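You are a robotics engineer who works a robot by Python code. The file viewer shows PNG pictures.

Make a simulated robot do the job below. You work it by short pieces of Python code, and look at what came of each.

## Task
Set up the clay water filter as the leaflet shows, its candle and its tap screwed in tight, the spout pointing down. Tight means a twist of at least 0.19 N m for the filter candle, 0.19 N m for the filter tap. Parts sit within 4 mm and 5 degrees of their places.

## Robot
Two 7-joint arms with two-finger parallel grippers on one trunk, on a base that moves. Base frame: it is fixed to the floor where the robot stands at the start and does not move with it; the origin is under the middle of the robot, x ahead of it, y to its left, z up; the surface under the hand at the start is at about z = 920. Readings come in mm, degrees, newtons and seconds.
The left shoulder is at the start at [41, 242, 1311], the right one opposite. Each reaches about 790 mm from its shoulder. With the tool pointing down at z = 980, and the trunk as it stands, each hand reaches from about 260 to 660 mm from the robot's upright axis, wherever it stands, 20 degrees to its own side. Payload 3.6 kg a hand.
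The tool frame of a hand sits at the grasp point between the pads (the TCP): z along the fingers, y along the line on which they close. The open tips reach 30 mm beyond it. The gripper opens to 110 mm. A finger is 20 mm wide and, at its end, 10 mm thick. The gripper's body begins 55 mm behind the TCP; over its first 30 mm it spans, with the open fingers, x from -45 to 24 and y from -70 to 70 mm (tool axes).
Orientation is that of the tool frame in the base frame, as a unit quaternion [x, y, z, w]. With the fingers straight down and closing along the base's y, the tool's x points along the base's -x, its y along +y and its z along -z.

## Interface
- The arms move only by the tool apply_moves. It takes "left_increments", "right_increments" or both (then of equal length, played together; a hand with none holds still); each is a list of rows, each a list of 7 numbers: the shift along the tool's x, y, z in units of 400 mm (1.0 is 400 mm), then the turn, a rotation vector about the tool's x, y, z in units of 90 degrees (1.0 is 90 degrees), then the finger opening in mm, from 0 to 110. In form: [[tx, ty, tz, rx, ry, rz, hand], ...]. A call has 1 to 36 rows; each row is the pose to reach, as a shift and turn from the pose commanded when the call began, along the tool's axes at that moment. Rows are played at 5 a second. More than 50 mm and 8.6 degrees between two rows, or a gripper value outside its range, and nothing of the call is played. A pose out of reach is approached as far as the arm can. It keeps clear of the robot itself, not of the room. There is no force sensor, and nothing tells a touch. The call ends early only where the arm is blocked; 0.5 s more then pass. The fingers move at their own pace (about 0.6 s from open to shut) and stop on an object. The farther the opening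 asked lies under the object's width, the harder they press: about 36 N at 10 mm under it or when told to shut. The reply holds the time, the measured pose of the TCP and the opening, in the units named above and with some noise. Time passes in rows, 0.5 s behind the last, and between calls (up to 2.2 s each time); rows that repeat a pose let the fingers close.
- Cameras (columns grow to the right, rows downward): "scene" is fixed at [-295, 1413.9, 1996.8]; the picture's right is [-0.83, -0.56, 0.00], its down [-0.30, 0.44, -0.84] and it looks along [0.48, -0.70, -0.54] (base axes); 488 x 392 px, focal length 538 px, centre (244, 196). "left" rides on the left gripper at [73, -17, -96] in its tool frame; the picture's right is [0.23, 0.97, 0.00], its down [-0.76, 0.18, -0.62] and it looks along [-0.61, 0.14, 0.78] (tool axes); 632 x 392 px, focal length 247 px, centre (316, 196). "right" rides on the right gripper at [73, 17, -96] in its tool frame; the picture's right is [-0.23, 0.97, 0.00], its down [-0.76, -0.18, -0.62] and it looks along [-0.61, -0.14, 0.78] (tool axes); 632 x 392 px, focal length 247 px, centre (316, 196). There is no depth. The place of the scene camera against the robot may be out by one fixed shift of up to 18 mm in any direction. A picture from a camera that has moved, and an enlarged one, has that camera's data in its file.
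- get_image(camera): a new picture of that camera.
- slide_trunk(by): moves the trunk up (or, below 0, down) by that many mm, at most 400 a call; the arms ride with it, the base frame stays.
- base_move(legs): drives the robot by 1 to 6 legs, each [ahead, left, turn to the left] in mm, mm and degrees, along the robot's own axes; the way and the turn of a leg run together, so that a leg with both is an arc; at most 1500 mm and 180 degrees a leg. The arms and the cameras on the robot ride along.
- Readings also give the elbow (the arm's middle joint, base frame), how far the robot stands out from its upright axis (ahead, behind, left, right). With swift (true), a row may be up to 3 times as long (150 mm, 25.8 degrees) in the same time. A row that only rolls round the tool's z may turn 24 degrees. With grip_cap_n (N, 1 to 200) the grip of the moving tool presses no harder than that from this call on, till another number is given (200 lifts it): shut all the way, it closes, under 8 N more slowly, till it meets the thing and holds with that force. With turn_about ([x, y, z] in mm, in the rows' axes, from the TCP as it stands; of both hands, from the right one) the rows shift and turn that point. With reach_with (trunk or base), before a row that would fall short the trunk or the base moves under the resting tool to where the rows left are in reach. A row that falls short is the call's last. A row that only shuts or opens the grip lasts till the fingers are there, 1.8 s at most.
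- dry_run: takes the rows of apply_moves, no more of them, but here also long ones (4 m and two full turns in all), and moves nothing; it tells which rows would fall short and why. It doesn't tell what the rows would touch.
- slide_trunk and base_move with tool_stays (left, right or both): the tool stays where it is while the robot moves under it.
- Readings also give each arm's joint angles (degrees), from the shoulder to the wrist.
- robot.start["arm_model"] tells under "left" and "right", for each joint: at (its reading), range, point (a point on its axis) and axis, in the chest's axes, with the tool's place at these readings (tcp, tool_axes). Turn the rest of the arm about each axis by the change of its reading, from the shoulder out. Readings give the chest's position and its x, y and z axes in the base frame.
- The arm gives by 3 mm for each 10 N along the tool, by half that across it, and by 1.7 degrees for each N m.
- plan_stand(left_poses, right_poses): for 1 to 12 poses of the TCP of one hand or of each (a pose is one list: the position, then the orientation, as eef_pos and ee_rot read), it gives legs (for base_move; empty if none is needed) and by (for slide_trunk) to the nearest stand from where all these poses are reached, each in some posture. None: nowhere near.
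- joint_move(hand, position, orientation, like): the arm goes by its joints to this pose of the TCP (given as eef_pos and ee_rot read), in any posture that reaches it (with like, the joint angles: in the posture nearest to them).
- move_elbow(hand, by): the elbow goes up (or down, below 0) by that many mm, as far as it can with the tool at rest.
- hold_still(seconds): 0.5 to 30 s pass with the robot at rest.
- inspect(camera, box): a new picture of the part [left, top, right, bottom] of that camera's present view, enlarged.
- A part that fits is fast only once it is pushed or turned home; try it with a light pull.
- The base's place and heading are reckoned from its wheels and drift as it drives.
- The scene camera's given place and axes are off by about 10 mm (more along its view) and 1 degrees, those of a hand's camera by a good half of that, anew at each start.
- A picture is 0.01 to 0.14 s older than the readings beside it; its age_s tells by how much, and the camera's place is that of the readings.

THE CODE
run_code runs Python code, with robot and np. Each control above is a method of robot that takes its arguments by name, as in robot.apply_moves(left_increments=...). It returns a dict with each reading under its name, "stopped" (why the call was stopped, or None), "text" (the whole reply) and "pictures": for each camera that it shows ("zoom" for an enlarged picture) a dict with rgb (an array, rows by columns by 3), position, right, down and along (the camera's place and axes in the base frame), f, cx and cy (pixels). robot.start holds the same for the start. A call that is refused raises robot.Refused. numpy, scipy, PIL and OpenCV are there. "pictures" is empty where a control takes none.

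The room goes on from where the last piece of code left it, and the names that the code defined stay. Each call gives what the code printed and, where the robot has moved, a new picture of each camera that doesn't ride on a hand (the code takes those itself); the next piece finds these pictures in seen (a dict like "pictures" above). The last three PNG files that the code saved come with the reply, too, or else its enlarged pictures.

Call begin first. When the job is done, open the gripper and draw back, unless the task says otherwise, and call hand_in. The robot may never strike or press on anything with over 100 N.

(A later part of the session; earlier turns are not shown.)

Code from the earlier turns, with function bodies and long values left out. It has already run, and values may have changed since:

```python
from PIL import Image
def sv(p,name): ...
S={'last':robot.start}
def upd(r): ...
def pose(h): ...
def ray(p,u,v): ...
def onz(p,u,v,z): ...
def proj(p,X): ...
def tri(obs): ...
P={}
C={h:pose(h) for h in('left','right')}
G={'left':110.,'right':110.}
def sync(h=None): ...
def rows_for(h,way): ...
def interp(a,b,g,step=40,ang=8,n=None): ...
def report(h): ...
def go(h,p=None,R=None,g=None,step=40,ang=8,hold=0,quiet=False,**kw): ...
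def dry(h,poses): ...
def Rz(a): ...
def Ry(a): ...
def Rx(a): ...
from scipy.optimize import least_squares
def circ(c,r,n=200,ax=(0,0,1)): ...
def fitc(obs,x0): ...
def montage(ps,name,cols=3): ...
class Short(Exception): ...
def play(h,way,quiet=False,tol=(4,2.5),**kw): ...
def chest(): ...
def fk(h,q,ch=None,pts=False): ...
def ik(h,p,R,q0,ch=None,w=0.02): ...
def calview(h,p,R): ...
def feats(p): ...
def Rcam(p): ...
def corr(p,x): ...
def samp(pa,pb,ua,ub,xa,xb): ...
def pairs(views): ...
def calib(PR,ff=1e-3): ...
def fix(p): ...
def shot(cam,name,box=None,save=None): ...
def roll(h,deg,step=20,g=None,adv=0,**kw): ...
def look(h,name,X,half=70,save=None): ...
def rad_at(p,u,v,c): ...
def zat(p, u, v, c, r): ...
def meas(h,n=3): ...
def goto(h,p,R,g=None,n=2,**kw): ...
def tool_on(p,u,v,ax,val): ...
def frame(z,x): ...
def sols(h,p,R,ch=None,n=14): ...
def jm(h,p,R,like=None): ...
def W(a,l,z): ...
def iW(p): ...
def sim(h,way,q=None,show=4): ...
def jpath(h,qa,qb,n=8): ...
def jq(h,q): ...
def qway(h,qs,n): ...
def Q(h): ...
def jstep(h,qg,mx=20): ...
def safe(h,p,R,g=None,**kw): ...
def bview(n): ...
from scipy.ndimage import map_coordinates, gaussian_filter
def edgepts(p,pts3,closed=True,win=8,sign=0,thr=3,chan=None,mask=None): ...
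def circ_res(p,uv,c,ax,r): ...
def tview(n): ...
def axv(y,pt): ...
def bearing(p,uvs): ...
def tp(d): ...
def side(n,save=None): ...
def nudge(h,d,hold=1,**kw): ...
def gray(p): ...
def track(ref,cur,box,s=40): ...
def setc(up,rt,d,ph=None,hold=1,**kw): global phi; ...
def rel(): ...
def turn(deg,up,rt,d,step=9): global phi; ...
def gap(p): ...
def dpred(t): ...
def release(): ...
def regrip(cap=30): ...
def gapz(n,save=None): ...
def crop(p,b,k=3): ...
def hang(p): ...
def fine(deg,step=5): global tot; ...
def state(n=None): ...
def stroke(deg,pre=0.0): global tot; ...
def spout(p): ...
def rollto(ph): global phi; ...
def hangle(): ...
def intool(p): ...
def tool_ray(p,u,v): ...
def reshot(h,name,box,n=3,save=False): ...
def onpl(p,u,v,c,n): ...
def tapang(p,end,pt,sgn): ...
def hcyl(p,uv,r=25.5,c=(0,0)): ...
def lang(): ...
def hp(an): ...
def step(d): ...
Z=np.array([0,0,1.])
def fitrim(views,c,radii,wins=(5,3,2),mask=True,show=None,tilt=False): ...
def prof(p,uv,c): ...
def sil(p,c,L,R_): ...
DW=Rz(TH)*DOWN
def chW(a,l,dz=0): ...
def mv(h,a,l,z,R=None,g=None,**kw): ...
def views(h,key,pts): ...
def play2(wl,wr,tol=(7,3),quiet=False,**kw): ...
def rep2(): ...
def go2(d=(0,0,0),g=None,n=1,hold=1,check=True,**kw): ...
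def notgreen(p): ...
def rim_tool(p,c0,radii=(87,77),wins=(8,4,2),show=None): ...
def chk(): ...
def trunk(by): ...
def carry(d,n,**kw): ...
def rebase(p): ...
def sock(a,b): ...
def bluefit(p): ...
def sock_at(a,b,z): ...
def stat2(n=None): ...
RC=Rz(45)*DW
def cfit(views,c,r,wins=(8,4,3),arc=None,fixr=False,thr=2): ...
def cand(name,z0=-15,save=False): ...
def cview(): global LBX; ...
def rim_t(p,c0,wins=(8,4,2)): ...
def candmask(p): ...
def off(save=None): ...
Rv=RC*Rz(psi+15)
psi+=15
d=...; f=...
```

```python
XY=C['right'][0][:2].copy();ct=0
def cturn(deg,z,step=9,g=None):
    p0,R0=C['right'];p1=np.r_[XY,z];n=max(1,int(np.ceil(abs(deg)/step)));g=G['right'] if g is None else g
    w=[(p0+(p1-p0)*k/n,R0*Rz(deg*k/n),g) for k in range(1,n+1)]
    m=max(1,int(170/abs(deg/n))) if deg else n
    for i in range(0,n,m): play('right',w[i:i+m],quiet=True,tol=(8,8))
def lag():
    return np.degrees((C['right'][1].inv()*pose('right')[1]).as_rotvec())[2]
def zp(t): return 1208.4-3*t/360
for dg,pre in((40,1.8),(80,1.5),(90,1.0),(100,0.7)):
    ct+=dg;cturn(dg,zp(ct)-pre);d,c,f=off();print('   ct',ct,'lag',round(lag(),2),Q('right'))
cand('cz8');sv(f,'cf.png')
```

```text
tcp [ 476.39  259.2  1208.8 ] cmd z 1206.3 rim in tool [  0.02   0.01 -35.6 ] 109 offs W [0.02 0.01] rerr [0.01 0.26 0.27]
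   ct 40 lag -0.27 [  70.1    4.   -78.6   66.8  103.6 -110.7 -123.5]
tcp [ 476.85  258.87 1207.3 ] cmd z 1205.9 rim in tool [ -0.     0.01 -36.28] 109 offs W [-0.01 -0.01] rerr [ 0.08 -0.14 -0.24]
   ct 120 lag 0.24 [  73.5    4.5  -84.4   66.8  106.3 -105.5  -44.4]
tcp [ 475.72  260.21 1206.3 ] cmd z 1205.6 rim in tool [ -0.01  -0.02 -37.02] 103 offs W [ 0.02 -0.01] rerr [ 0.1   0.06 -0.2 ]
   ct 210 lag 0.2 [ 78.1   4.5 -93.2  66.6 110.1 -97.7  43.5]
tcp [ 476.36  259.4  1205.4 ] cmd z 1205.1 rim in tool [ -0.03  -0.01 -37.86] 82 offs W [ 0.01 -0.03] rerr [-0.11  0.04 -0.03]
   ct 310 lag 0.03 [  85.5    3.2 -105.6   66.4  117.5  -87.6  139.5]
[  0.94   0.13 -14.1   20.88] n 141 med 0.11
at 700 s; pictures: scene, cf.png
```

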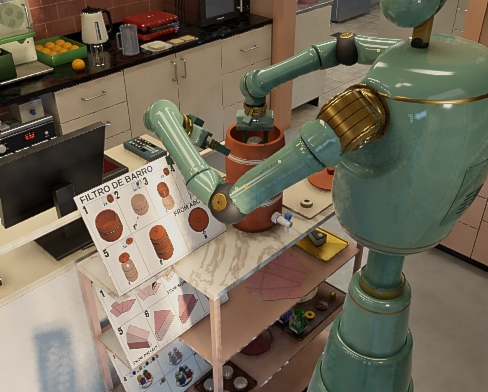

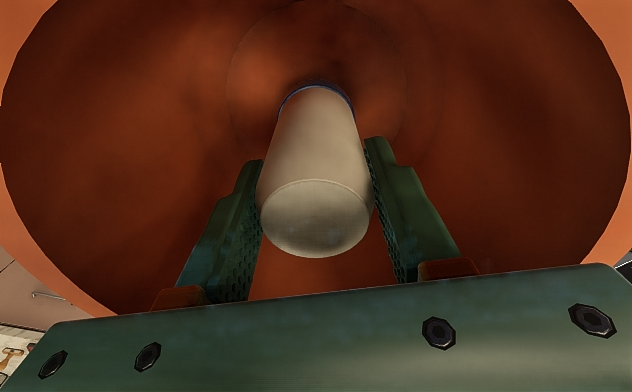

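```python
cturn(0,zp(ct)+2.5);d,c,f=off()
cturn(0,zp(ct))
zg=None
def cregrip(back=290,cap=28):
    global zg,ct0
    go('right',g=66,quiet=True,tol=(8,8))
    q=Q('right')
    cturn(-back,1209,step=20)
    q=Q('right')
    if q[2]>-62: upd(robot.move_elbow(hand='right',by=30))
    if q[2]<-90: upd(robot.move_elbow(hand='right',by=-40))
    d,c,f=off()
    if np.linalg.norm(d)>0.8:
        XY[:]=XY+d[:2]*0.8;cturn(0,1209);d,c,f=off()
    go('right',g=56,quiet=True,tol=(8,8));go('right',g=0,quiet=True,tol=(8,8),grip_cap_n=cap)
    d,c,f=off();zg=c[2];ct0=ct;cand('cz8');print('regripped',Q('right'),S['last']['right_grip_width'])
def cstep(dg,step=9):
    global ct
    ct+=dg;cturn(dg,1209-3*(ct-ct0)/360-0.4,step=step);d,c,f=off();adv=zg-c[2]
    print('   ct',ct,'lag',round(lag(),2),'advance',round(adv,2),'=',round(adv*120),'deg of',ct-ct0,Q('right'));return lag(),adv
cregrip()
for i in range(3): cstep(96)
```

```text
tcp [ 476.36  259.4  1205.4 ] cmd z 1208.3 rim in tool [ -0.01  -0.02 -37.84] 83 offs W [-0.01 -0.02] rerr [-0.11  0.04 -0.03]
tcp [ 476.14  259.46 1208.3 ] cmd z 1209.0 rim in tool [  0.51  -0.19 -35.04] 109 offs W [0.09 0.54] rerr [-0.09 -0.07  0.13]
tcp [ 476.78  259.87 1208.8 ] cmd z 1209.0 rim in tool [  0.22  -0.15 -34.96] 109 offs W [-0.02  0.27] rerr [-0.16  0.03  0.02]
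[  1.25   0.14 -11.18  20.88] n 140 med 0.09
regripped [  67.9    3.3  -75.2   66.4  101.5 -113.4 -143. ] 50.7
tcp [ 476.73  258.95 1207.6 ] cmd z 1207.8 rim in tool [  0.25  -0.08 -35.75] 110 offs W [ 0.25 -0.08] rerr [ 0.11 -0.03  0.02]
   ct 406 lag -0.02 advance 0.79 = 95 deg of 96 [  73.3    4.6  -84.1   67.2  106.2 -106.   -48.1]
tcp [ 475.43  259.45 1206.8 ] cmd z 1207.0 rim in tool [  0.24  -0.09 -36.54] 108 offs W [-0.1  -0.24] rerr [ 0.    0.   -0.16]
   ct 502 lag 0.16 advance 1.58 = 190 deg of 192 [ 79.    4.6 -94.   66.8 111.2 -97.4  45.2]
tcp [ 475.74  258.79 1205.7 ] cmd z 1206.2 rim in tool [  0.22  -0.1  -37.36] 90 offs W [-0.22  0.1 ] rerr [ 0.    0.   -0.03]
   ct 598 lag 0.03 advance 2.4 = 288 deg of 288 [  85.1    3.5 -104.5   66.6  117.1  -88.5  137.8]
at 714 s; pictures: scene, 1316_zoom.png
```

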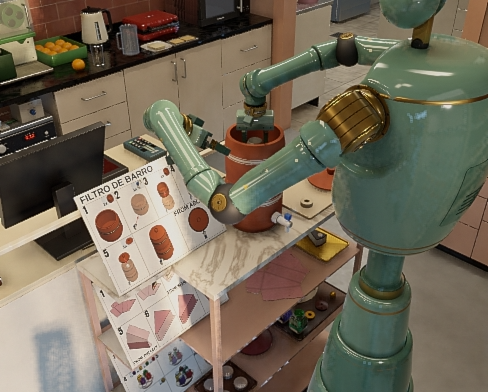

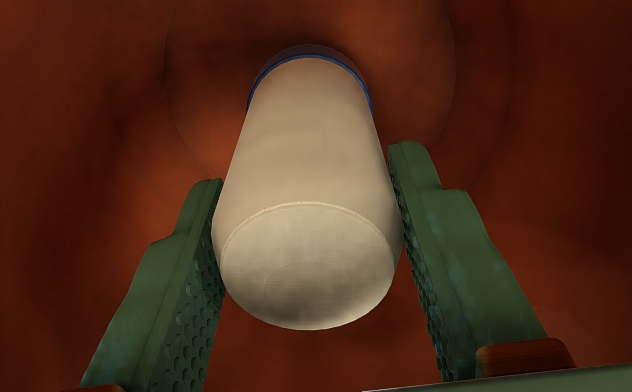

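```python
cregrip()
ok=True
for dg in(96,96,48,48):
    l_,adv=cstep(dg)
    if l_<-0.5 or adv*120<ct-ct0-12: ok=False;break
if ok:
    cregrip(cap=30)
    for dg in(34,30,30,30,20,10):
        l_,adv=cstep(dg)
        if l_<-0.5 or adv*120<ct-ct0-10: break
```

```text
tcp [ 475.86  259.93 1210.4 ] cmd z 1209.0 rim in tool [ -0.52  -0.49 -33.88] 93 offs W [-0.68 -0.23] rerr [-0.44 -0.17  0.07]
tcp [ 476.73  258.95 1208.8 ] cmd z 1209.0 rim in tool [  0.01  -0.38 -34.61] 94 offs W [-0.33  0.19] rerr [-0.51 -0.08  0.02]
[ 1.13  0.21 -8.38 20.88] n 140 med 0.07
regripped [  68.7    3.4  -76.1   66.7  102.2 -113.3 -144.5] 50.1
tcp [ 475.67  259.89 1208.6 ] cmd z 1207.8 rim in tool [ -0.07  -0.26 -35.41] 107 offs W [0.09 0.26] rerr [-0.09  0.14 -0.13]
   ct 694 lag 0.13 advance 0.8 = 96 deg of 96 [  72.6    4.2  -82.8   66.5  105.7 -107.2  -49.9]
tcp [ 475.06  259.29 1207.3 ] cmd z 1207.0 rim in tool [  0.04  -0.23 -36.13] 107 offs W [ 0.15 -0.19] rerr [-0.17  0.3  -0.09]
   ct 790 lag 0.09 advance 1.53 = 183 deg of 192 [ 78.7   4.5 -93.   66.7 111.2 -98.6  43.6]
tcp [ 475.02  259.49 1206.9 ] cmd z 1206.6 rim in tool [ -0.01  -0.24 -36.53] 105 offs W [ 0.01 -0.24] rerr [ 0.22  0.14 -0.25]
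   ct 838 lag 0.25 advance 1.93 = 232 deg of 240 [ 81.6   4.4 -98.   66.9 113.7 -94.2  90.2]
tcp [ 475.37  259.85 1206.9 ] cmd z 1206.2 rim in tool [ -0.01  -0.2  -36.98] 100 offs W [-0.14 -0.15] rerr [ 0.07 -0.14  0.02]
   ct 886 lag -0.02 advance 2.38 = 285 deg of 288 [  85.7    3.7 -105.    67.2  117.3  -88.   136. ]
tcp [ 475.33  260.75 1208.6 ] cmd z 1209.0 rim in tool [ -0.36   0.73 -34.81] 98 offs W [ 0.5  -0.64] rerr [-0.48  0.07 -0.03]
tcp [ 476.49  259.82 1209.  ] cmd z 1209.0 rim in tool [ -0.44  -0.59 -34.36] 103 offs W [-0.73 -0.13] rerr [-0.5  -0.09 -0.18]
tcp [ 476.11  259.66 1209.  ] cmd z 1209.0 rim in tool [ -0.14  -0.23 -35.04] 102 offs W [-0.27 -0.02] rerr [-0.25 -0.04 -0.29]
[ -1.59   1.31 -14.18  20.88] n 28 med 0.2
regripped [  68.4    3.6  -75.8   67.   101.9 -113.2 -146.2] 49.9
tcp [ 476.34  259.5  1208.7 ] cmd z 1208.3 rim in tool [ -0.16  -0.24 -35.35] 113 offs W [-0.26  0.13] rerr [-0.25  0.03 -0.29]
   ct 920 lag 0.29 advance 0.31 = 37 deg of 34 [  69.7    3.8  -78.    66.7  103.1 -111.3 -112.9]
tcp [ 476.47  259.31 1208.5 ] cmd z 1208.1 rim in tool [ -0.18  -0.24 -35.61] 105 offs W [-0.18  0.24] rerr [-0.35  0.09  0.02]
   ct 950 lag -0.02 advance 0.57 = 68 deg of 64 [  70.9    4.1  -80.1   66.6  104.3 -109.5  -83.7]
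tcp [ 476.32  258.99 1206.  ] cmd z 1207.8 rim in tool [  0.12   0.84 -36.4 ] 65 offs W [-0.32 -0.79] rerr [-0.09  0.13 -0.06]
   ct 980 lag 0.06 advance 1.36 = 163 deg of 94 [  72.2    4.3  -82.4   66.6  105.4 -107.5  -54. ]
tcp [ 476.14  258.86 1205.8 ] cmd z 1207.6 rim in tool [  0.6    1.63 -36.95] 50 offs W [-1.11 -1.33] rerr [-0.16  0.2  -0.02]
   ct 1010 lag 0.02 advance 1.91 = 229 deg of 124 [  73.6    4.4  -84.7   66.5  106.5 -105.4  -24.6]
tcp [ 476.06  258.74 1205.6 ] cmd z 1207.4 rim in tool [  3.43   5.83 -39.16] 30 offs W [-5.17 -4.36] rerr [-0.05  0.32 -0.31]
   ct 1030 lag 0.31 advance 4.12 = 494 deg of 144 [  75.8    4.6  -88.1   66.6  108.5 -102.6   -5.1]
tcp [ 475.96  258.72 1205.5 ] cmd z 1207.3 rim in tool [  0.09   0.8  -36.81] 64 offs W [-0.79 -0.09] rerr [-0.03  0.32  0.03]
   ct 1040 lag -0.03 advance 1.77 = 212 deg of 154 [  76.3    4.6  -89.    66.7  109.  -101.9    4.4]
at 740 s; pictures: scene, 1331_zoom.png, 1349_zoom.png
```

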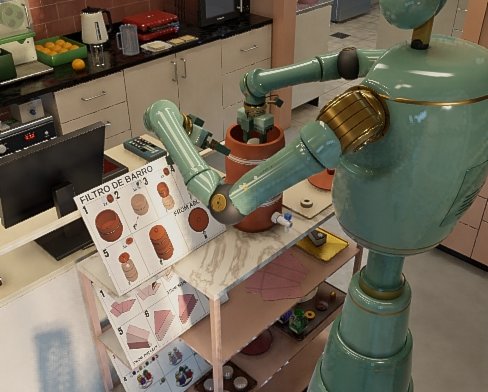

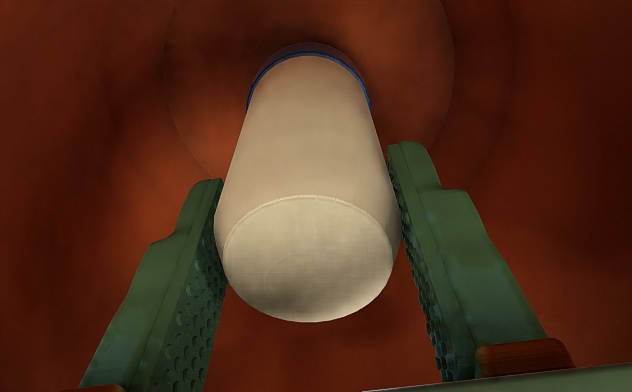

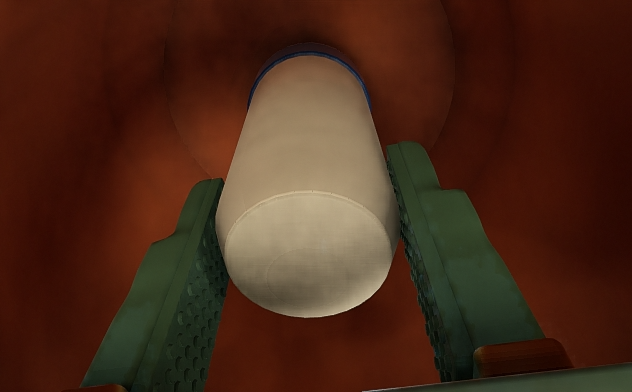

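```python
CZ=[255,130,375,260]
def polar(p,zt):
    t=intool(p);g=gray(p);an=np.radians(np.arange(0,360,0.5));rs=np.arange(4,19.5,0.5)
    zz=zt+np.clip((rs-10)/10.9,0,1)*5
    X=np.stack([np.outer(rs,np.cos(an))+0.4,np.outer(rs,np.sin(an)),np.repeat(zz[:,None],len(an),1)],-1);uv=proj(t,X.reshape(-1,3))
    v=map_coordinates(gaussian_filter(g,1.2),[uv[:,1]-.5,uv[:,0]-.5],order=1).reshape(len(rs),-1)
    return v-gaussian_filter(v,(0,30),mode='wrap')
def rotof(a,b):
    cs=np.array([(a*np.roll(b,-k,1)).sum() for k in range(-80,81)])/np.sqrt((a*a).sum()*(b*b).sum());return (cs.argmax()-80)*0.5,round(float(cs.max()),2)
pz0=shot('right','pz0',box=CZ,save=False);PO=polar(pz0,-11)
PB=[240,20,400,170];pot0=shot('left','pot0',box=PB,save=False)
cprev=np.array([0.2,-0.1,-36.3])
def cfine(dg):
    global ct,cprev
    ct+=dg;cturn(dg,1209-3*(ct-ct0)/360-0.4,step=4);upd(robot.hold_still(seconds=0.5))
    f=shot('right','cf',save=False);c,n=rim_t(f,cprev,wins=(4,2,2));cprev=c
    pz=shot('right','pz',box=CZ,save=False);pt=shot('left','pt',box=PB,save=False)
    e2=np.degrees((C['right'][1].inv()*fk('right',Q('right'))[1]).as_rotvec())[2]
    print(ct,'lag',round(lag(),2),round(e2,2),'rim',c,n,'slip',rotof(PO,polar(pz,-11)),'pot',track(pot0,pt,(200,120,440,230),30),'j7',Q('right')[6]);return lag()
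cfine(0)
for dg in(5,5,5,4,4,3,3,3,3,3,2,2,2):
    if cfine(dg)<-0.75: break
montage([pz0,P['pz'],pot0,P['pt']],'m.png',2)
```

```text
1040 lag -0.03 -0.06 rim [  0.22  -0.05 -36.32] 105 slip (np.float64(0.0), 0.97) pot (array([ 0.16, -0.04], dtype=float32), 0.9990798830986023) j7 4.4
1045 lag 0.02 0.14 rim [  0.23  -0.01 -36.35] 107 slip (np.float64(0.5), 0.76) pot (array([-0.12,  0.03], dtype=float32), 0.9992209672927856) j7 9.4
1050 lag -0.14 -0.03 rim [  0.25  -0.02 -36.39] 105 slip (np.float64(0.5), 0.66) pot (array([ 0.19, -0.05], dtype=float32), 0.9989960193634033) j7 14.1
1055 lag -0.12 -0.11 rim [  0.23  -0.01 -36.45] 101 slip (np.float64(0.0), 0.61) pot (array([ 0.18, -0.05], dtype=float32), 0.99900883436203) j7 18.9
1059 lag -0.05 -0.13 rim [  0.23  -0.05 -36.48] 103 slip (np.float64(1.0), 0.61) pot (array([ 0.01, -0.  ], dtype=float32), 0.9995434284210205) j7 22.9
1063 lag -0.35 -0.42 rim [  0.18  -0.03 -36.53] 99 slip (np.float64(2.5), 0.52) pot (array([ 0.01, -0.  ], dtype=float32), 0.999532163143158) j7 26.5
1066 lag -0.23 -0.13 rim [  0.19  -0.03 -36.55] 100 slip (np.float64(-3.0), 0.51) pot (array([-0.56, -0.07], dtype=float32), 0.9980377554893494) j7 29.6
1069 lag -0.56 -0.53 rim [  0.23   0.01 -36.54] 104 slip (np.float64(-3.5), 0.43) pot (array([-0.75, -0.05], dtype=float32), 0.9987633228302002) j7 32.3
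1072 lag -0.74 -0.55 rim [  0.28   0.02 -36.53] 104 slip (np.float64(-2.5), 0.42) pot (array([-0.59, -0.07], dtype=float32), 0.9982014298439026) j7 35.2
1075 lag -0.51 -0.46 rim [  0.23  -0.06 -36.6 ] 107 slip (np.float64(0.0), 0.39) pot (array([-1.49,  0.16], dtype=float32), 0.9960630536079407) j7 38.1
1078 lag -0.74 -0.66 rim [  0.25   0.04 -36.56] 106 slip (np.float64(-4.0), 0.39) pot (array([-1.37,  0.19], dtype=float32), 0.9939098954200745) j7 40.9
1080 lag -0.78 -0.69 rim [  0.12   0.01 -36.58] 107 slip (np.float64(-6.0), 0.38) pot (array([-0.75,  0.87], dtype=float32), 0.9964498281478882) j7 43.0
at 753 s; pictures: scene, m.png
```

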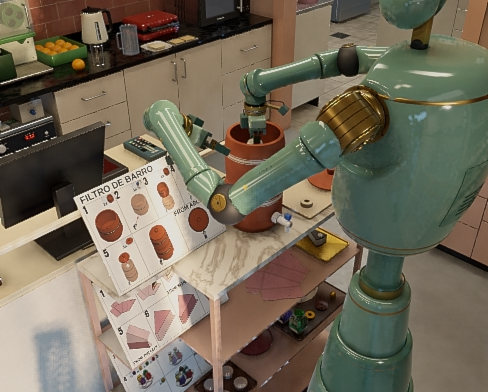

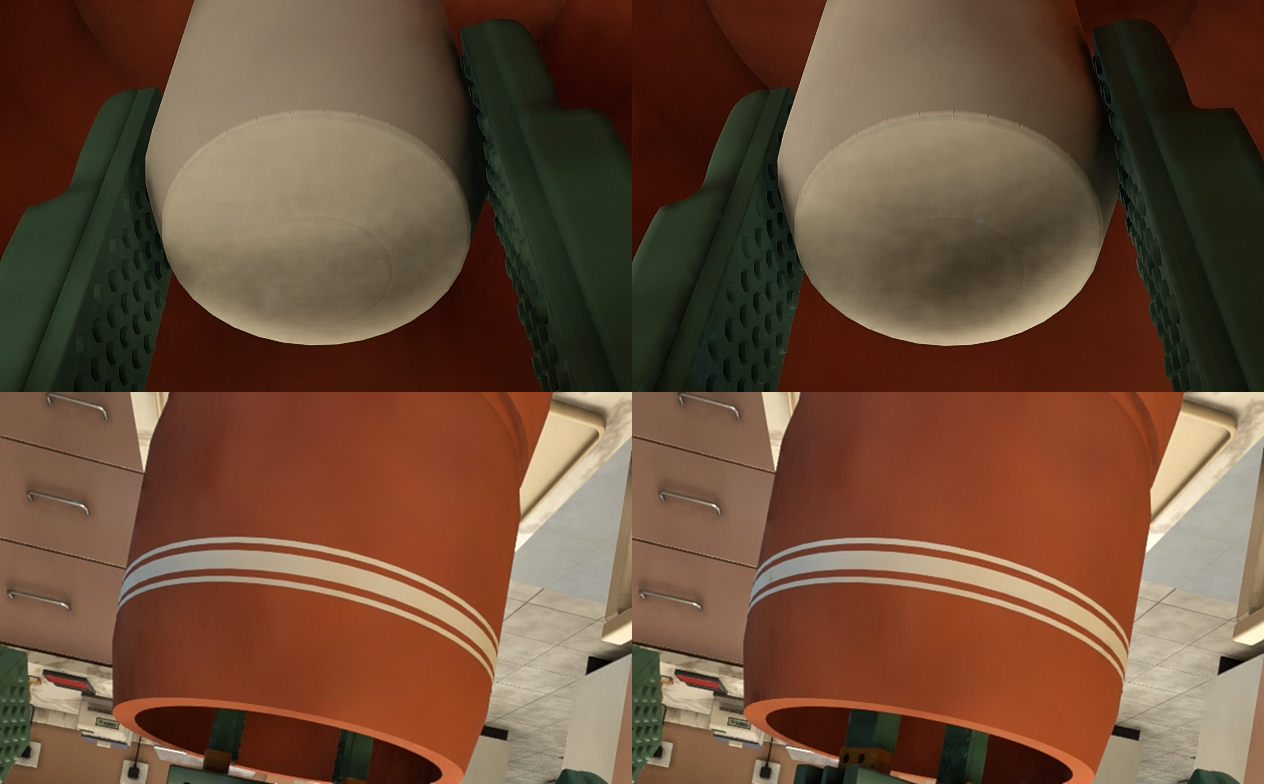

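```python
def unwrap(p,zs=np.r_[np.arange(1135,1172,1.),np.arange(1205,1225,1.)]):
    g=gaussian_filter(np.asarray(p['rgb']).astype(float)[...,0],1.5);an=np.radians(np.arange(35,130,0.25))
    X=np.array([[W(475.4+92*np.cos(t),259.1+92*np.sin(t),z) for t in an] for z in zs]);uv=proj(pot0,X.reshape(-1,3))
    v=map_coordinates(g,[uv[:,1]-.5,uv[:,0]-.5],order=1).reshape(len(zs),-1);return v-gaussian_filter(v,(0,22),mode='nearest')
U0=unwrap(pot0)
def potrot(p):
    u=unwrap(p);a=U0[:,100:-100];cs=[np.corrcoef(a.ravel(),u[:,100+k:u.shape[1]-100+k].ravel())[0,1] for k in range(-100,100)];return (np.argmax(cs)-100)*0.25,round(max(cs),2)
print(potrot(P['pt']))
im=np.vstack([U0,np.zeros((4,U0.shape[1])),unwrap(P['pt'])]);Image.fromarray(np.clip(128+im*35,0,255).astype(np.uint8)).resize((im.shape[1]*3,im.shape[0]*3)).save('m.png')
```

```text
(np.float64(0.25), np.float64(0.91))
at 753 s; pictures: m.png
```

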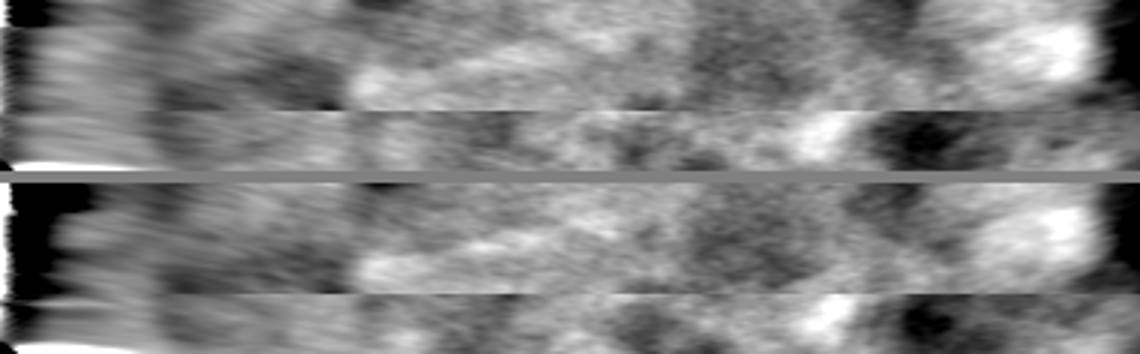

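```python
def facets(p,c,r,win,mk=None,ns=range(20,80),n0=None,thr=4):
    t=intool(p);e=edgepts(t,circ(c,r,1500),win=win,thr=thr,mask=mk)
    X=np.array([onz(t,u,v,c[2]) for u,v in e])-c;an=np.arctan2(X[:,1],X[:,0]);rr=np.hypot(X[:,0],X[:,1])-r
    B=np.c_[np.ones_like(an),np.cos(an),np.sin(an),np.cos(2*an),np.sin(2*an)];rr-=B@np.linalg.lstsq(B,rr,rcond=None)[0];k=np.abs(rr)<0.5;an=an[k];rr=rr[k]
    amp={n:(rr*np.exp(-1j*n*an)).mean() for n in ns};n=n0 or max(amp,key=lambda n:abs(amp[n]))
    return n,round(abs(amp[n]),3),round(float(np.degrees(-np.angle(amp[n])/n)%(360/n)),2)
f=P['cf'];print(facets(f,cprev,76.7,4,candmask(f)))
xc=cfit([intool(pz0)],[0.4,0,-6],20.88,fixr=True,wins=(14,6,3))
print(facets(pz0,xc[:3],20.88,5,thr=2),facets(P['pz'],xc[:3],20.88,5,thr=2))
```

```text
(56, np.float64(0.022), 5.87)
[ 1.18  0.27 -6.7  20.88] n 140 med 0.1
(32, np.float64(0.012), 3.64) (32, np.float64(0.012), 2.64)
at 753 s; pictures: none, as the robot has not moved
```

```python
def yaw(): x=pose('right')[1].apply([1,0,0]);return -np.degrees(np.arctan2(x[1],x[0]))
def cfine(dg,press):
    global ct,cprev
    ct+=dg;cturn(dg,1207.4-press,step=2);upd(robot.hold_still(seconds=0.5))
    f=shot('right','cf',save=False);c,n=rim_t(f,cprev,wins=(4,2,2));cprev=c
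    pz=shot('right','pz',box=CZ,save=False)
    fp=facets(f,c,76.7,4,candmask(f),n0=56);fc=facets(pz,xc[:3],20.88,5,thr=2,n0=32)
    e2=np.degrees((C['right'][1].inv()*fk('right',Q('right'))[1]).as_rotvec())[2]
    print(ct,'lag',round(lag(),2),round(e2,2),'rim',c,'pot angle mod 6.43:',round((fp[2]+yaw())%(360/56),2),fp[1],'candle in hand mod 11.25:',fc[2],fc[1]);return lag()
cfine(0,0)
for dg in(2,2): cfine(dg,0)
cfine(0,3)
for dg in(2,2,2,2):
    if cfine(dg,3)<-1.15: break
```

```text
1080 lag -0.78 -0.8 rim [  0.12   0.01 -36.57] pot angle mod 6.43: 2.82 0.022 candle in hand mod 11.25: 2.6 0.012
1082 lag -0.1 -0.15 rim [ -0.     0.04 -36.56] pot angle mod 6.43: 3.17 0.026 candle in hand mod 11.25: 1.96 0.008
1084 lag -0.18 -0.19 rim [  0.01   0.06 -36.51] pot angle mod 6.43: 4.95 0.023 candle in hand mod 11.25: 1.67 0.01
1084 lag -0.18 -0.19 rim [  0.     0.05 -36.53] pot angle mod 6.43: 4.83 0.024 candle in hand mod 11.25: 1.92 0.01
1086 lag -0.73 -0.65 rim [ -0.44   0.04 -36.54] pot angle mod 6.43: 4.98 0.023 candle in hand mod 11.25: 11.12 0.015
1088 lag -0.81 -0.73 rim [ -0.24   0.08 -36.53] pot angle mod 6.43: 6.36 0.024 candle in hand mod 11.25: 10.93 0.014
1090 lag -0.78 -0.76 rim [ -0.18   0.09 -36.54] pot angle mod 6.43: 1.59 0.023 candle in hand mod 11.25: 10.52 0.014
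1092 lag -1.0 -0.93 rim [ -0.18   0.09 -36.56] pot angle mod 6.43: 2.98 0.026 candle in hand mod 11.25: 10.08 0.016
at 762 s; pictures: scene, 1449_zoom.png, 1453_zoom.png, 1457_zoom.png
```

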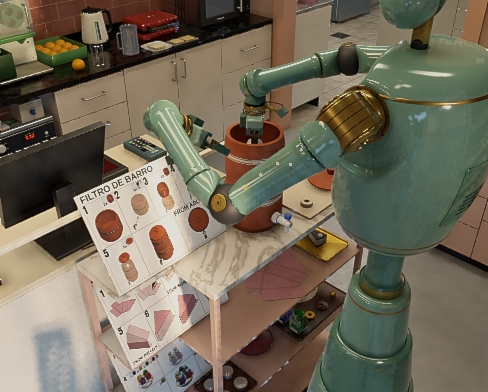

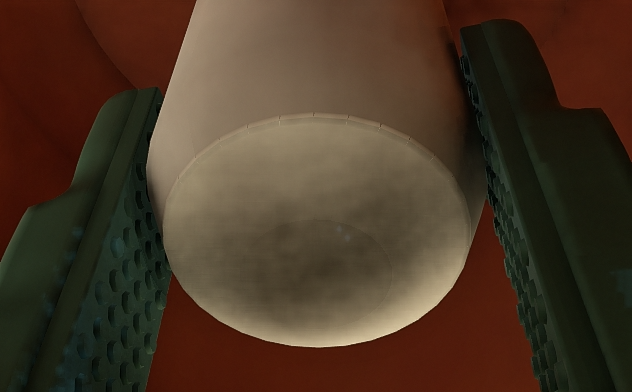

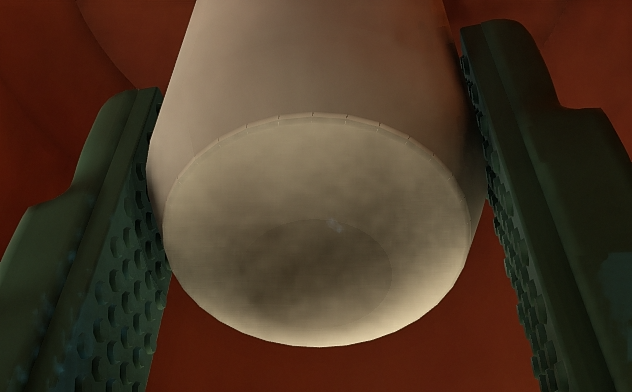

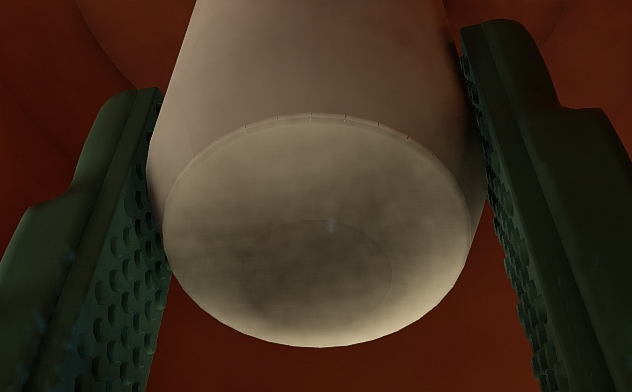

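```python
go('right',g=0,quiet=True,tol=(8,8),grip_cap_n=36)
cfine(0,5.5)
for dg in(1.5,1.5,1.5):
    if cfine(dg,5.5)<-1.3: break
cand('cz8',z0=-7)
```

```text
1092 lag -1.0 -1.01 rim [ -0.21   0.1  -36.58] pot angle mod 6.43: 2.99 0.025 candle in hand mod 11.25: 10.06 0.018
1093.5 lag -1.3 -1.2 rim [ -0.19   0.11 -36.59] pot angle mod 6.43: 4.03 0.026 candle in hand mod 11.25: 10.02 0.016
[ 0.74  0.21 -6.8  20.88] n 138 med 0.11
at 764 s; pictures: scene, 1463_zoom.png, 1467_zoom.png, 1468_zoom.png
```

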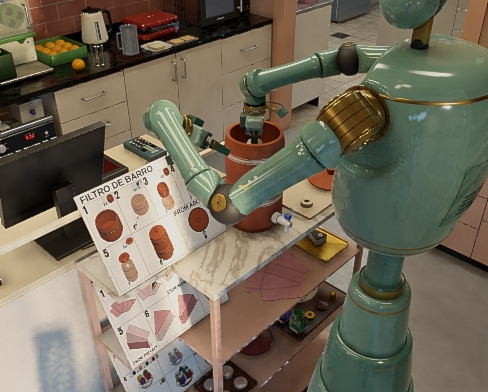

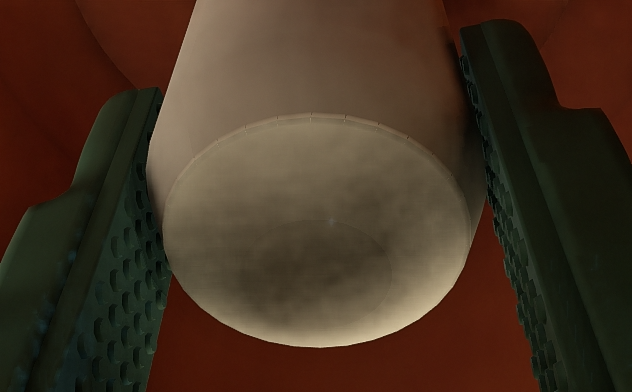

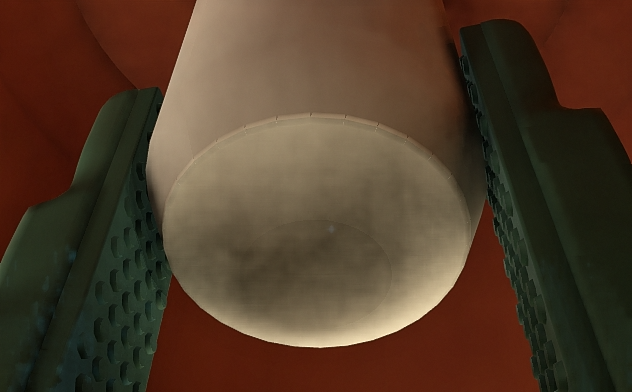

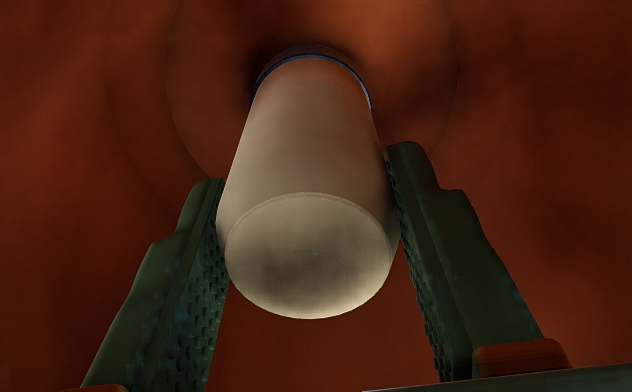

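```python
cturn(-0.8,1207.2)
go('right',g=68,hold=1,quiet=True,tol=(8,8))
go('right',np.r_[XY,1300],step=15,hold=1)
f=reshot('right','in1',None,n=1);c,n=rim_t(f,[0,0,56]);print('rim W',iW(f['tcp'][0]+f['tcp'][1].apply(c)),c)
z=reshot('right','in2',[235,40,405,190],n=1);x=cfit([intool(z)],[0,0,86],20.88,fixr=True,wins=(14,6,3));print('candle ring below rim',x[2]-c[2])
montage([f,z],'m.png',2);shot('scene','sc',box=[190,100,360,240]);print(Q('right'))
```

```text
right t=767.9 pos=[ 511.5  180.9 1299.2] err=[ 0.42  1.07 -0.8 ] rerr=[-0.14  0.08 -0.08] w=68.6 q=[89.2, 5.9, -91.8, 71.0, 123.5, -106.6, 61.9]
rim W [ 476.29  259.4  1243.73] [ 0.25 -0.71 55.17]
[ 0.76 -0.66 84.6  20.88] n 136 med 0.05
candle ring below rim 29.430776307028317
[  89.2    5.9  -91.9   70.9  123.4 -106.6   61.9]
at 769 s; pictures: scene, m.png, sc.png
```

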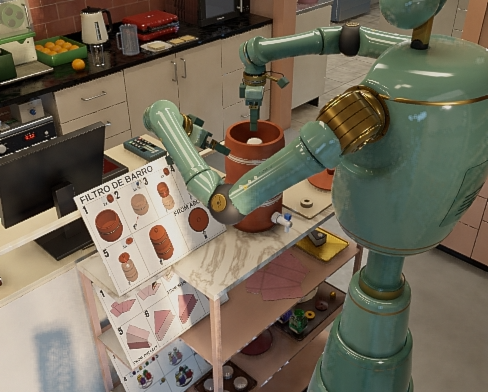

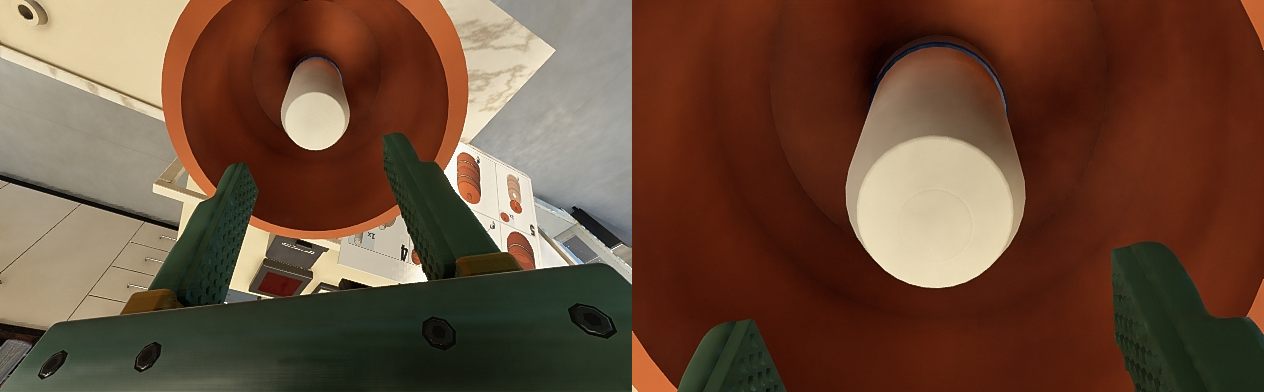

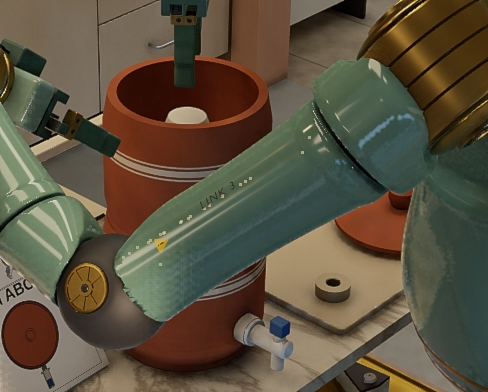

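```python
RD=Rz(20)*DW
mv('right',450,120,1330,RD);mv('right',434,-80,1250,RD,g=60)
mv('right',400,-113,1110,RD,hold=1)
k1=reshot('right','k1',None,n=1)
mv('right',434,-113,1060,RD,hold=1)
k2=reshot('right','k2',None,n=1);k3=reshot('right','k3',[245,65,385,185],n=1)
montage([k1,k2,k3],'m.png',2);print(Q('right'))
```

```text
[ 61.4  51.2 -94.9  77.   96.3 -70.2  29.8]
at 777 s; pictures: scene, m.png
```

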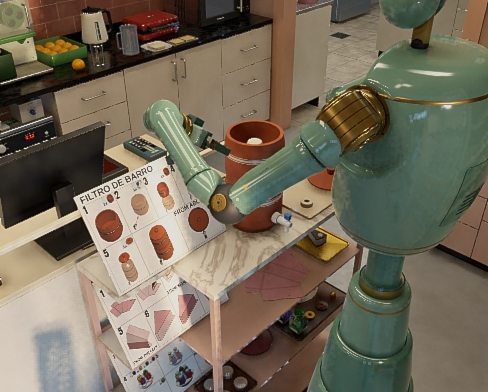

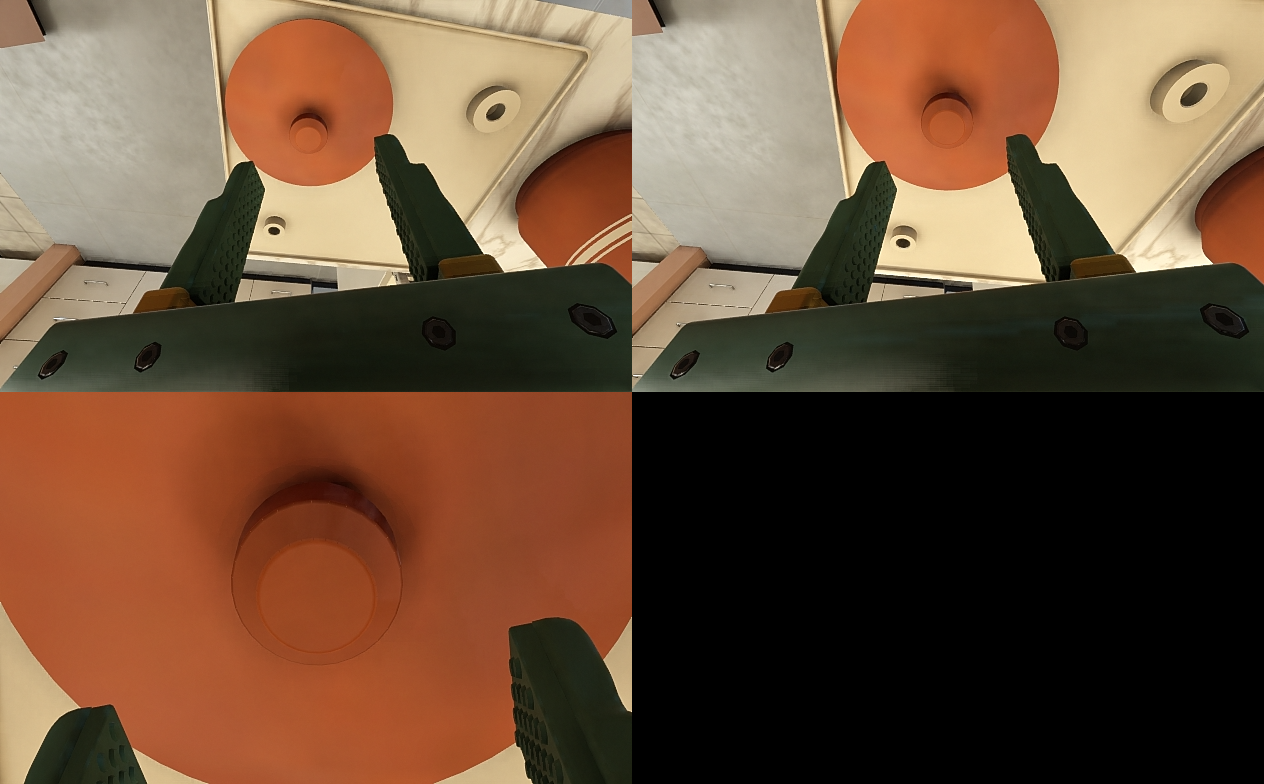

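```python
def fit1(views,c,r,wins=(8,4,2),fixr=False):
    x=np.r_[c,r].astype(float)
    for win in wins:
        E=[(p,edgepts(p,circ(x[:3],x[3],200),win=win,thr=6,mask=notgreen(p))) for p in views]
        s=least_squares(lambda y:np.concatenate([circ_res(p,e,y[:3],Z,y[3]) for p,e in E]+[[(y[3]-r)*(100 if fixr else 0)]]),x,loss='cauchy',f_scale=0.4);x=s.x
    return x,len(s.fun),np.median(np.abs(s.fun)).round(2)
xL,n,md=fit1([k1,k2],W(434,-114,936),88);print(iW(xL[:3]),xL[3],n,md)
print('knob top',iW(tri([(k1,308.5,139),(k3,317,203)])[0]),[prof(k3,uv,xL[:3]) for uv in[(231,190),(402,185),(259,205),(375,205)]])
K0=onz(k3,317,203,985);print(iW(K0))
print('in tool',tool_on(k3,317,203,2,k3['tcp'][0][2]-985))
go('right',C['right'][0]+np.r_[(xL[:3]-k3['tcp'][0])[:2],1015-k3['tcp'][0][2]],step=15,hold=1)
def lidt(z0):
    f=shot('right','kf',save=False);t=intool(f);t['hand']='right';x,n,md=fit1([t],[0,0,z0],xL[3],wins=(10,5,2),fixr=True);print('lid in tool',x,n,md);return x[:3],f
c,f=lidt(1015-xL[2]);sv(f,'kf.png')
```

```text
[ 434.15 -113.44  932.66] 88.89202638539331 311 0.24
knob top [ 434.7  -113.17  976.48] [(18.1, 983.4), (18.0, 978.3), (12.0, 984.2), (12.0, 982.6)]
[ 430.99 -113.88  985.  ]
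in tool [ 2.67  0.04 73.4 ]
right t=778.0 pos=[ 409.8 -181.3 1016.1] err=[-0.98  0.33 -0.5 ] rerr=[-0.12  0.1  -0.02] w=60.5 q=[56.8, 46.4, -94.1, 67.8, 95.0, -65.0, 24.2]
lid in tool [-0.07  1.61 82.21 88.89] 124 0.14
at 778 s; pictures: scene, kf.png
```

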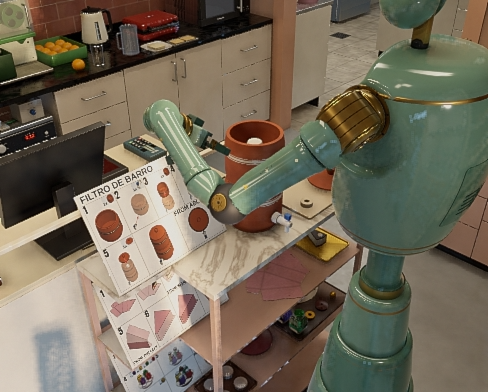

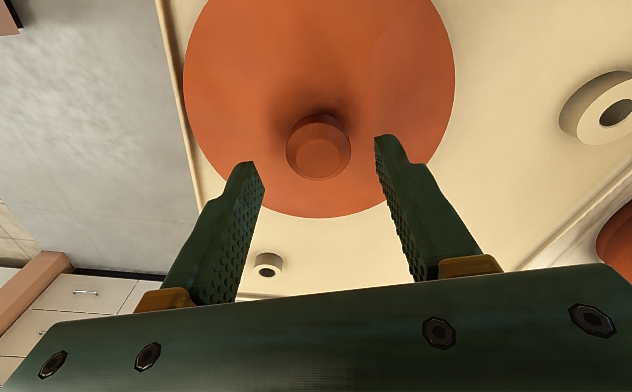

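```python
go('right',C['right'][0]+RD.apply([c[0],c[1]*0.9,c[2]-54.5]),step=8,hold=1);c,f=lidt(54.5)
if np.hypot(c[0],c[1])>0.7: nudge('right',RD.apply([c[0],c[1],0]));c,f=lidt(54.5)
go('right',g=42,hold=1,quiet=True);go('right',g=0,hold=2,grip_cap_n=36);c,f1=lidt(c[2])
go('right',C['right'][0]+[0,0,16],step=4,hold=1);c,f2=lidt(c[2])
upd(robot.hold_still(seconds=1.5));c,f2=lidt(c[2])
montage([f,f1,f2],'m.png',2)
```

```text
right t=779.1 pos=[ 410.5 -180.3  989. ] err=[-0.07 -0.11  0.11] rerr=[-0.12  0.1  -0.02] w=60.5 q=[53.8, 42.6, -93.4, 61.0, 94.6, -61.8, 20.3]
lid in tool [ 0.64 -0.1  53.5  88.89] 124 0.12
right t=780.9 pos=[ 411.  -180.9  989.4] err=[ 0.43 -0.71  0.51] rerr=[-0.12  0.1  -0.02] w=35.1 q=[53.8, 42.6, -93.4, 61.0, 94.7, -61.9, 20.2]
lid in tool [ 0.88 -0.26 54.03 88.89] 124 0.11
right t=782.0 pos=[ 410.7 -180.2 1004.5] err=[ 0.13 -0.01 -0.39] rerr=[-0.02  0.23 -0.02] w=35.1 q=[55.3, 45.0, -93.4, 65.5, 94.5, -64.0, 23.0]
lid in tool [ 0.81 -0.25 54.03 88.89] 121 0.14
lid in tool [ 0.8  -0.24 54.03 88.89] 121 0.14
at 784 s; pictures: scene, m.png
```

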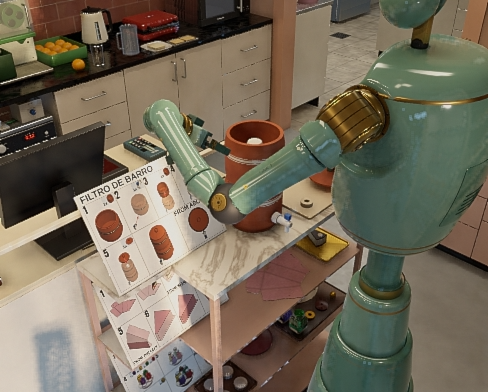

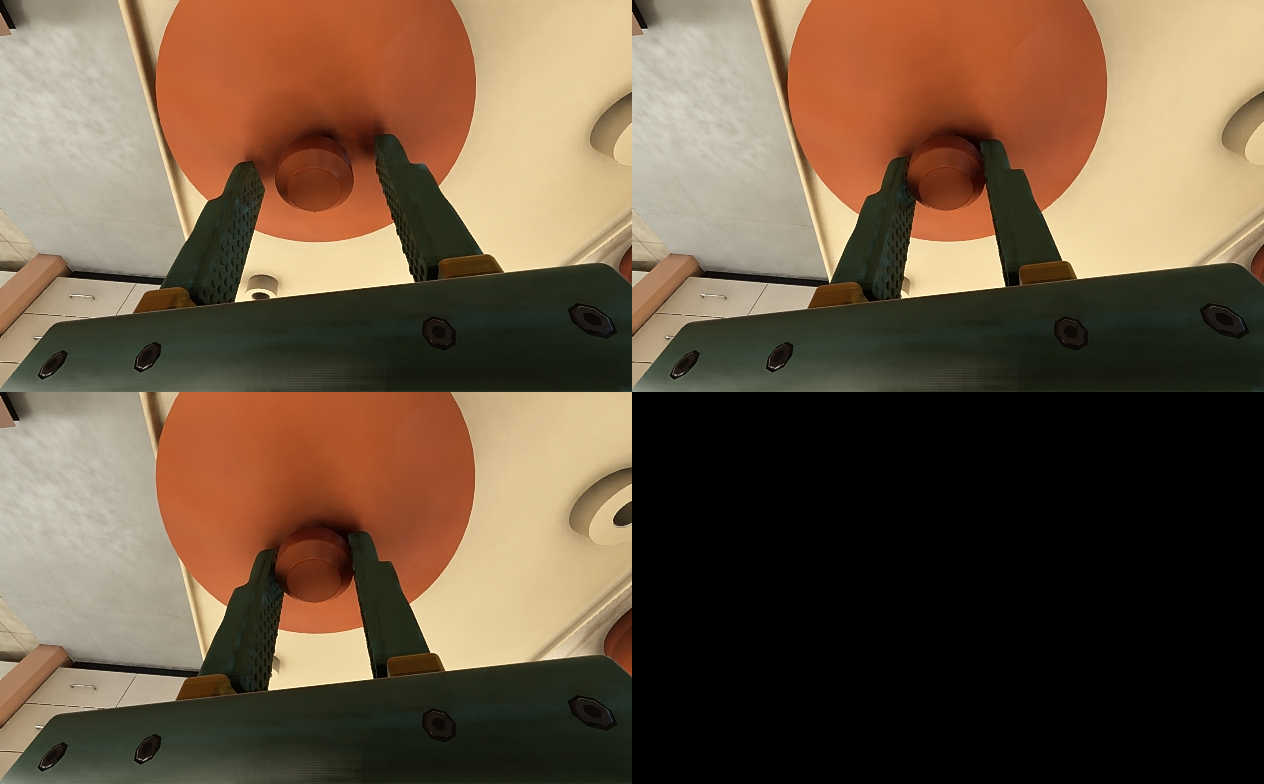

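```python
mv('right',434,-100,1150,RD,step=25);mv('right',445,-40,1345,RD,step=25);c,f=lidt(54)
mv('right',465,120,1345,RD,step=20,hold=1);c,f1=lidt(54)
k4=reshot('right','k4',None,n=1)
mv('right',476,259.4,1340,RD,step=15,hold=1);c,f2=lidt(54);rep2()
g=shot('left','g8',save=False);z=look('left','g9',W(476,259,1262),120,save=False)
montage([k4,f2,g,z],'m.png',2)
```

```text
lid in tool [ 0.81 -0.2  54.   88.89] 121 0.11
lid in tool [ 0.77 -0.17 53.96 88.89] 119 0.13
lid in tool [ 0.72 -0.25 54.04 88.89] 120 0.12
left W [ 462.85  470.35 1296.4 ] err [0.85 0.35 1.4 ] rerr [ 0.08 -0.18  0.16] w 109.5 [  35.9   30.4  -12.7   88.   128.6 -123.   -19.9]
right W [ 477.63  260.31 1341.2 ] err [1.63 0.91 1.2 ] rerr [-0.27 -0.31 -0.13] w 35.1 [  95.4    5.8  -94.7   71.1  129.6 -106.5   79.2]
at 793 s; pictures: scene, m.png
```

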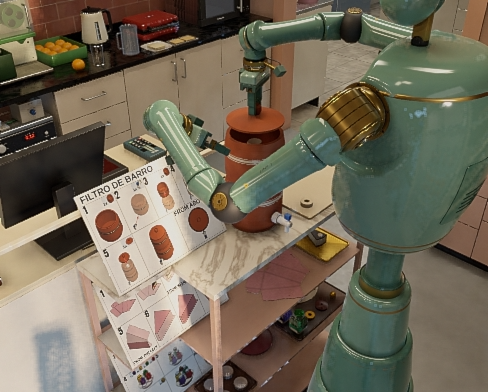

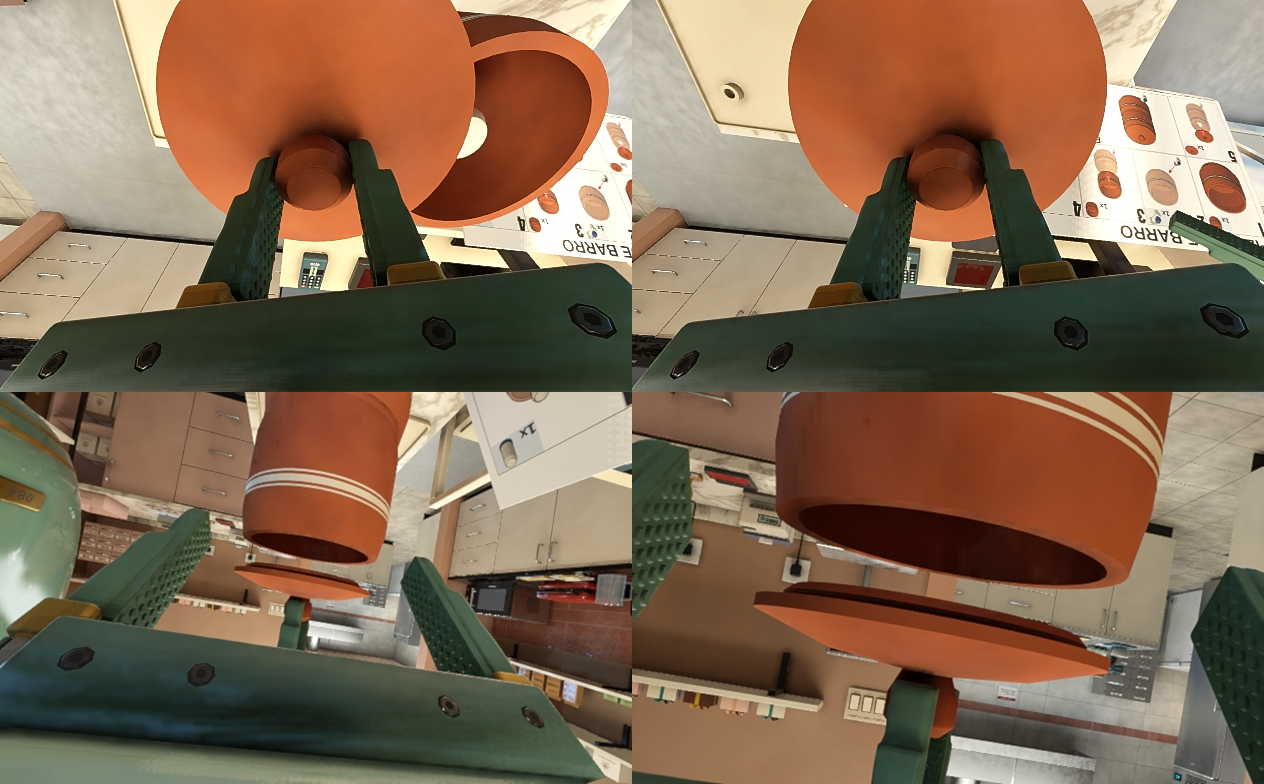

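```python
go('right',C['right'][0]+W(-0.9,-0.5,-27),step=6,hold=1);rep2()
def lidside(n):
    z=look('left',n,W(476,259,1250),95,save=False);return z
z1=lidside('g9');sc=shot('scene','sc',box=[215,100,300,168]);sv(z1,'g9.png')
```

```text
right t=794.7 pos=[ 512.   180.5 1314.2] err=[1.62 0.89 1.2 ] rerr=[-0.32 -0.26 -0.25] w=35.1 q=[92.5, 6.0, -95.4, 71.6, 125.9, -103.8, 78.3]
left W [ 462.89  470.15 1296.4 ] err [0.89 0.15 1.4 ] rerr [ 0.08 -0.18  0.16] w 109.5 [  35.9   30.4  -12.7   88.   128.6 -123.   -19.9]
right W [ 476.56  260.04 1314.2 ] err [1.46 1.14 1.2 ] rerr [-0.27 -0.31 -0.25] w 35.1 [  92.5    6.   -95.4   71.6  125.9 -103.8   78.3]
at 795 s; pictures: scene, sc.png, g9.png
```

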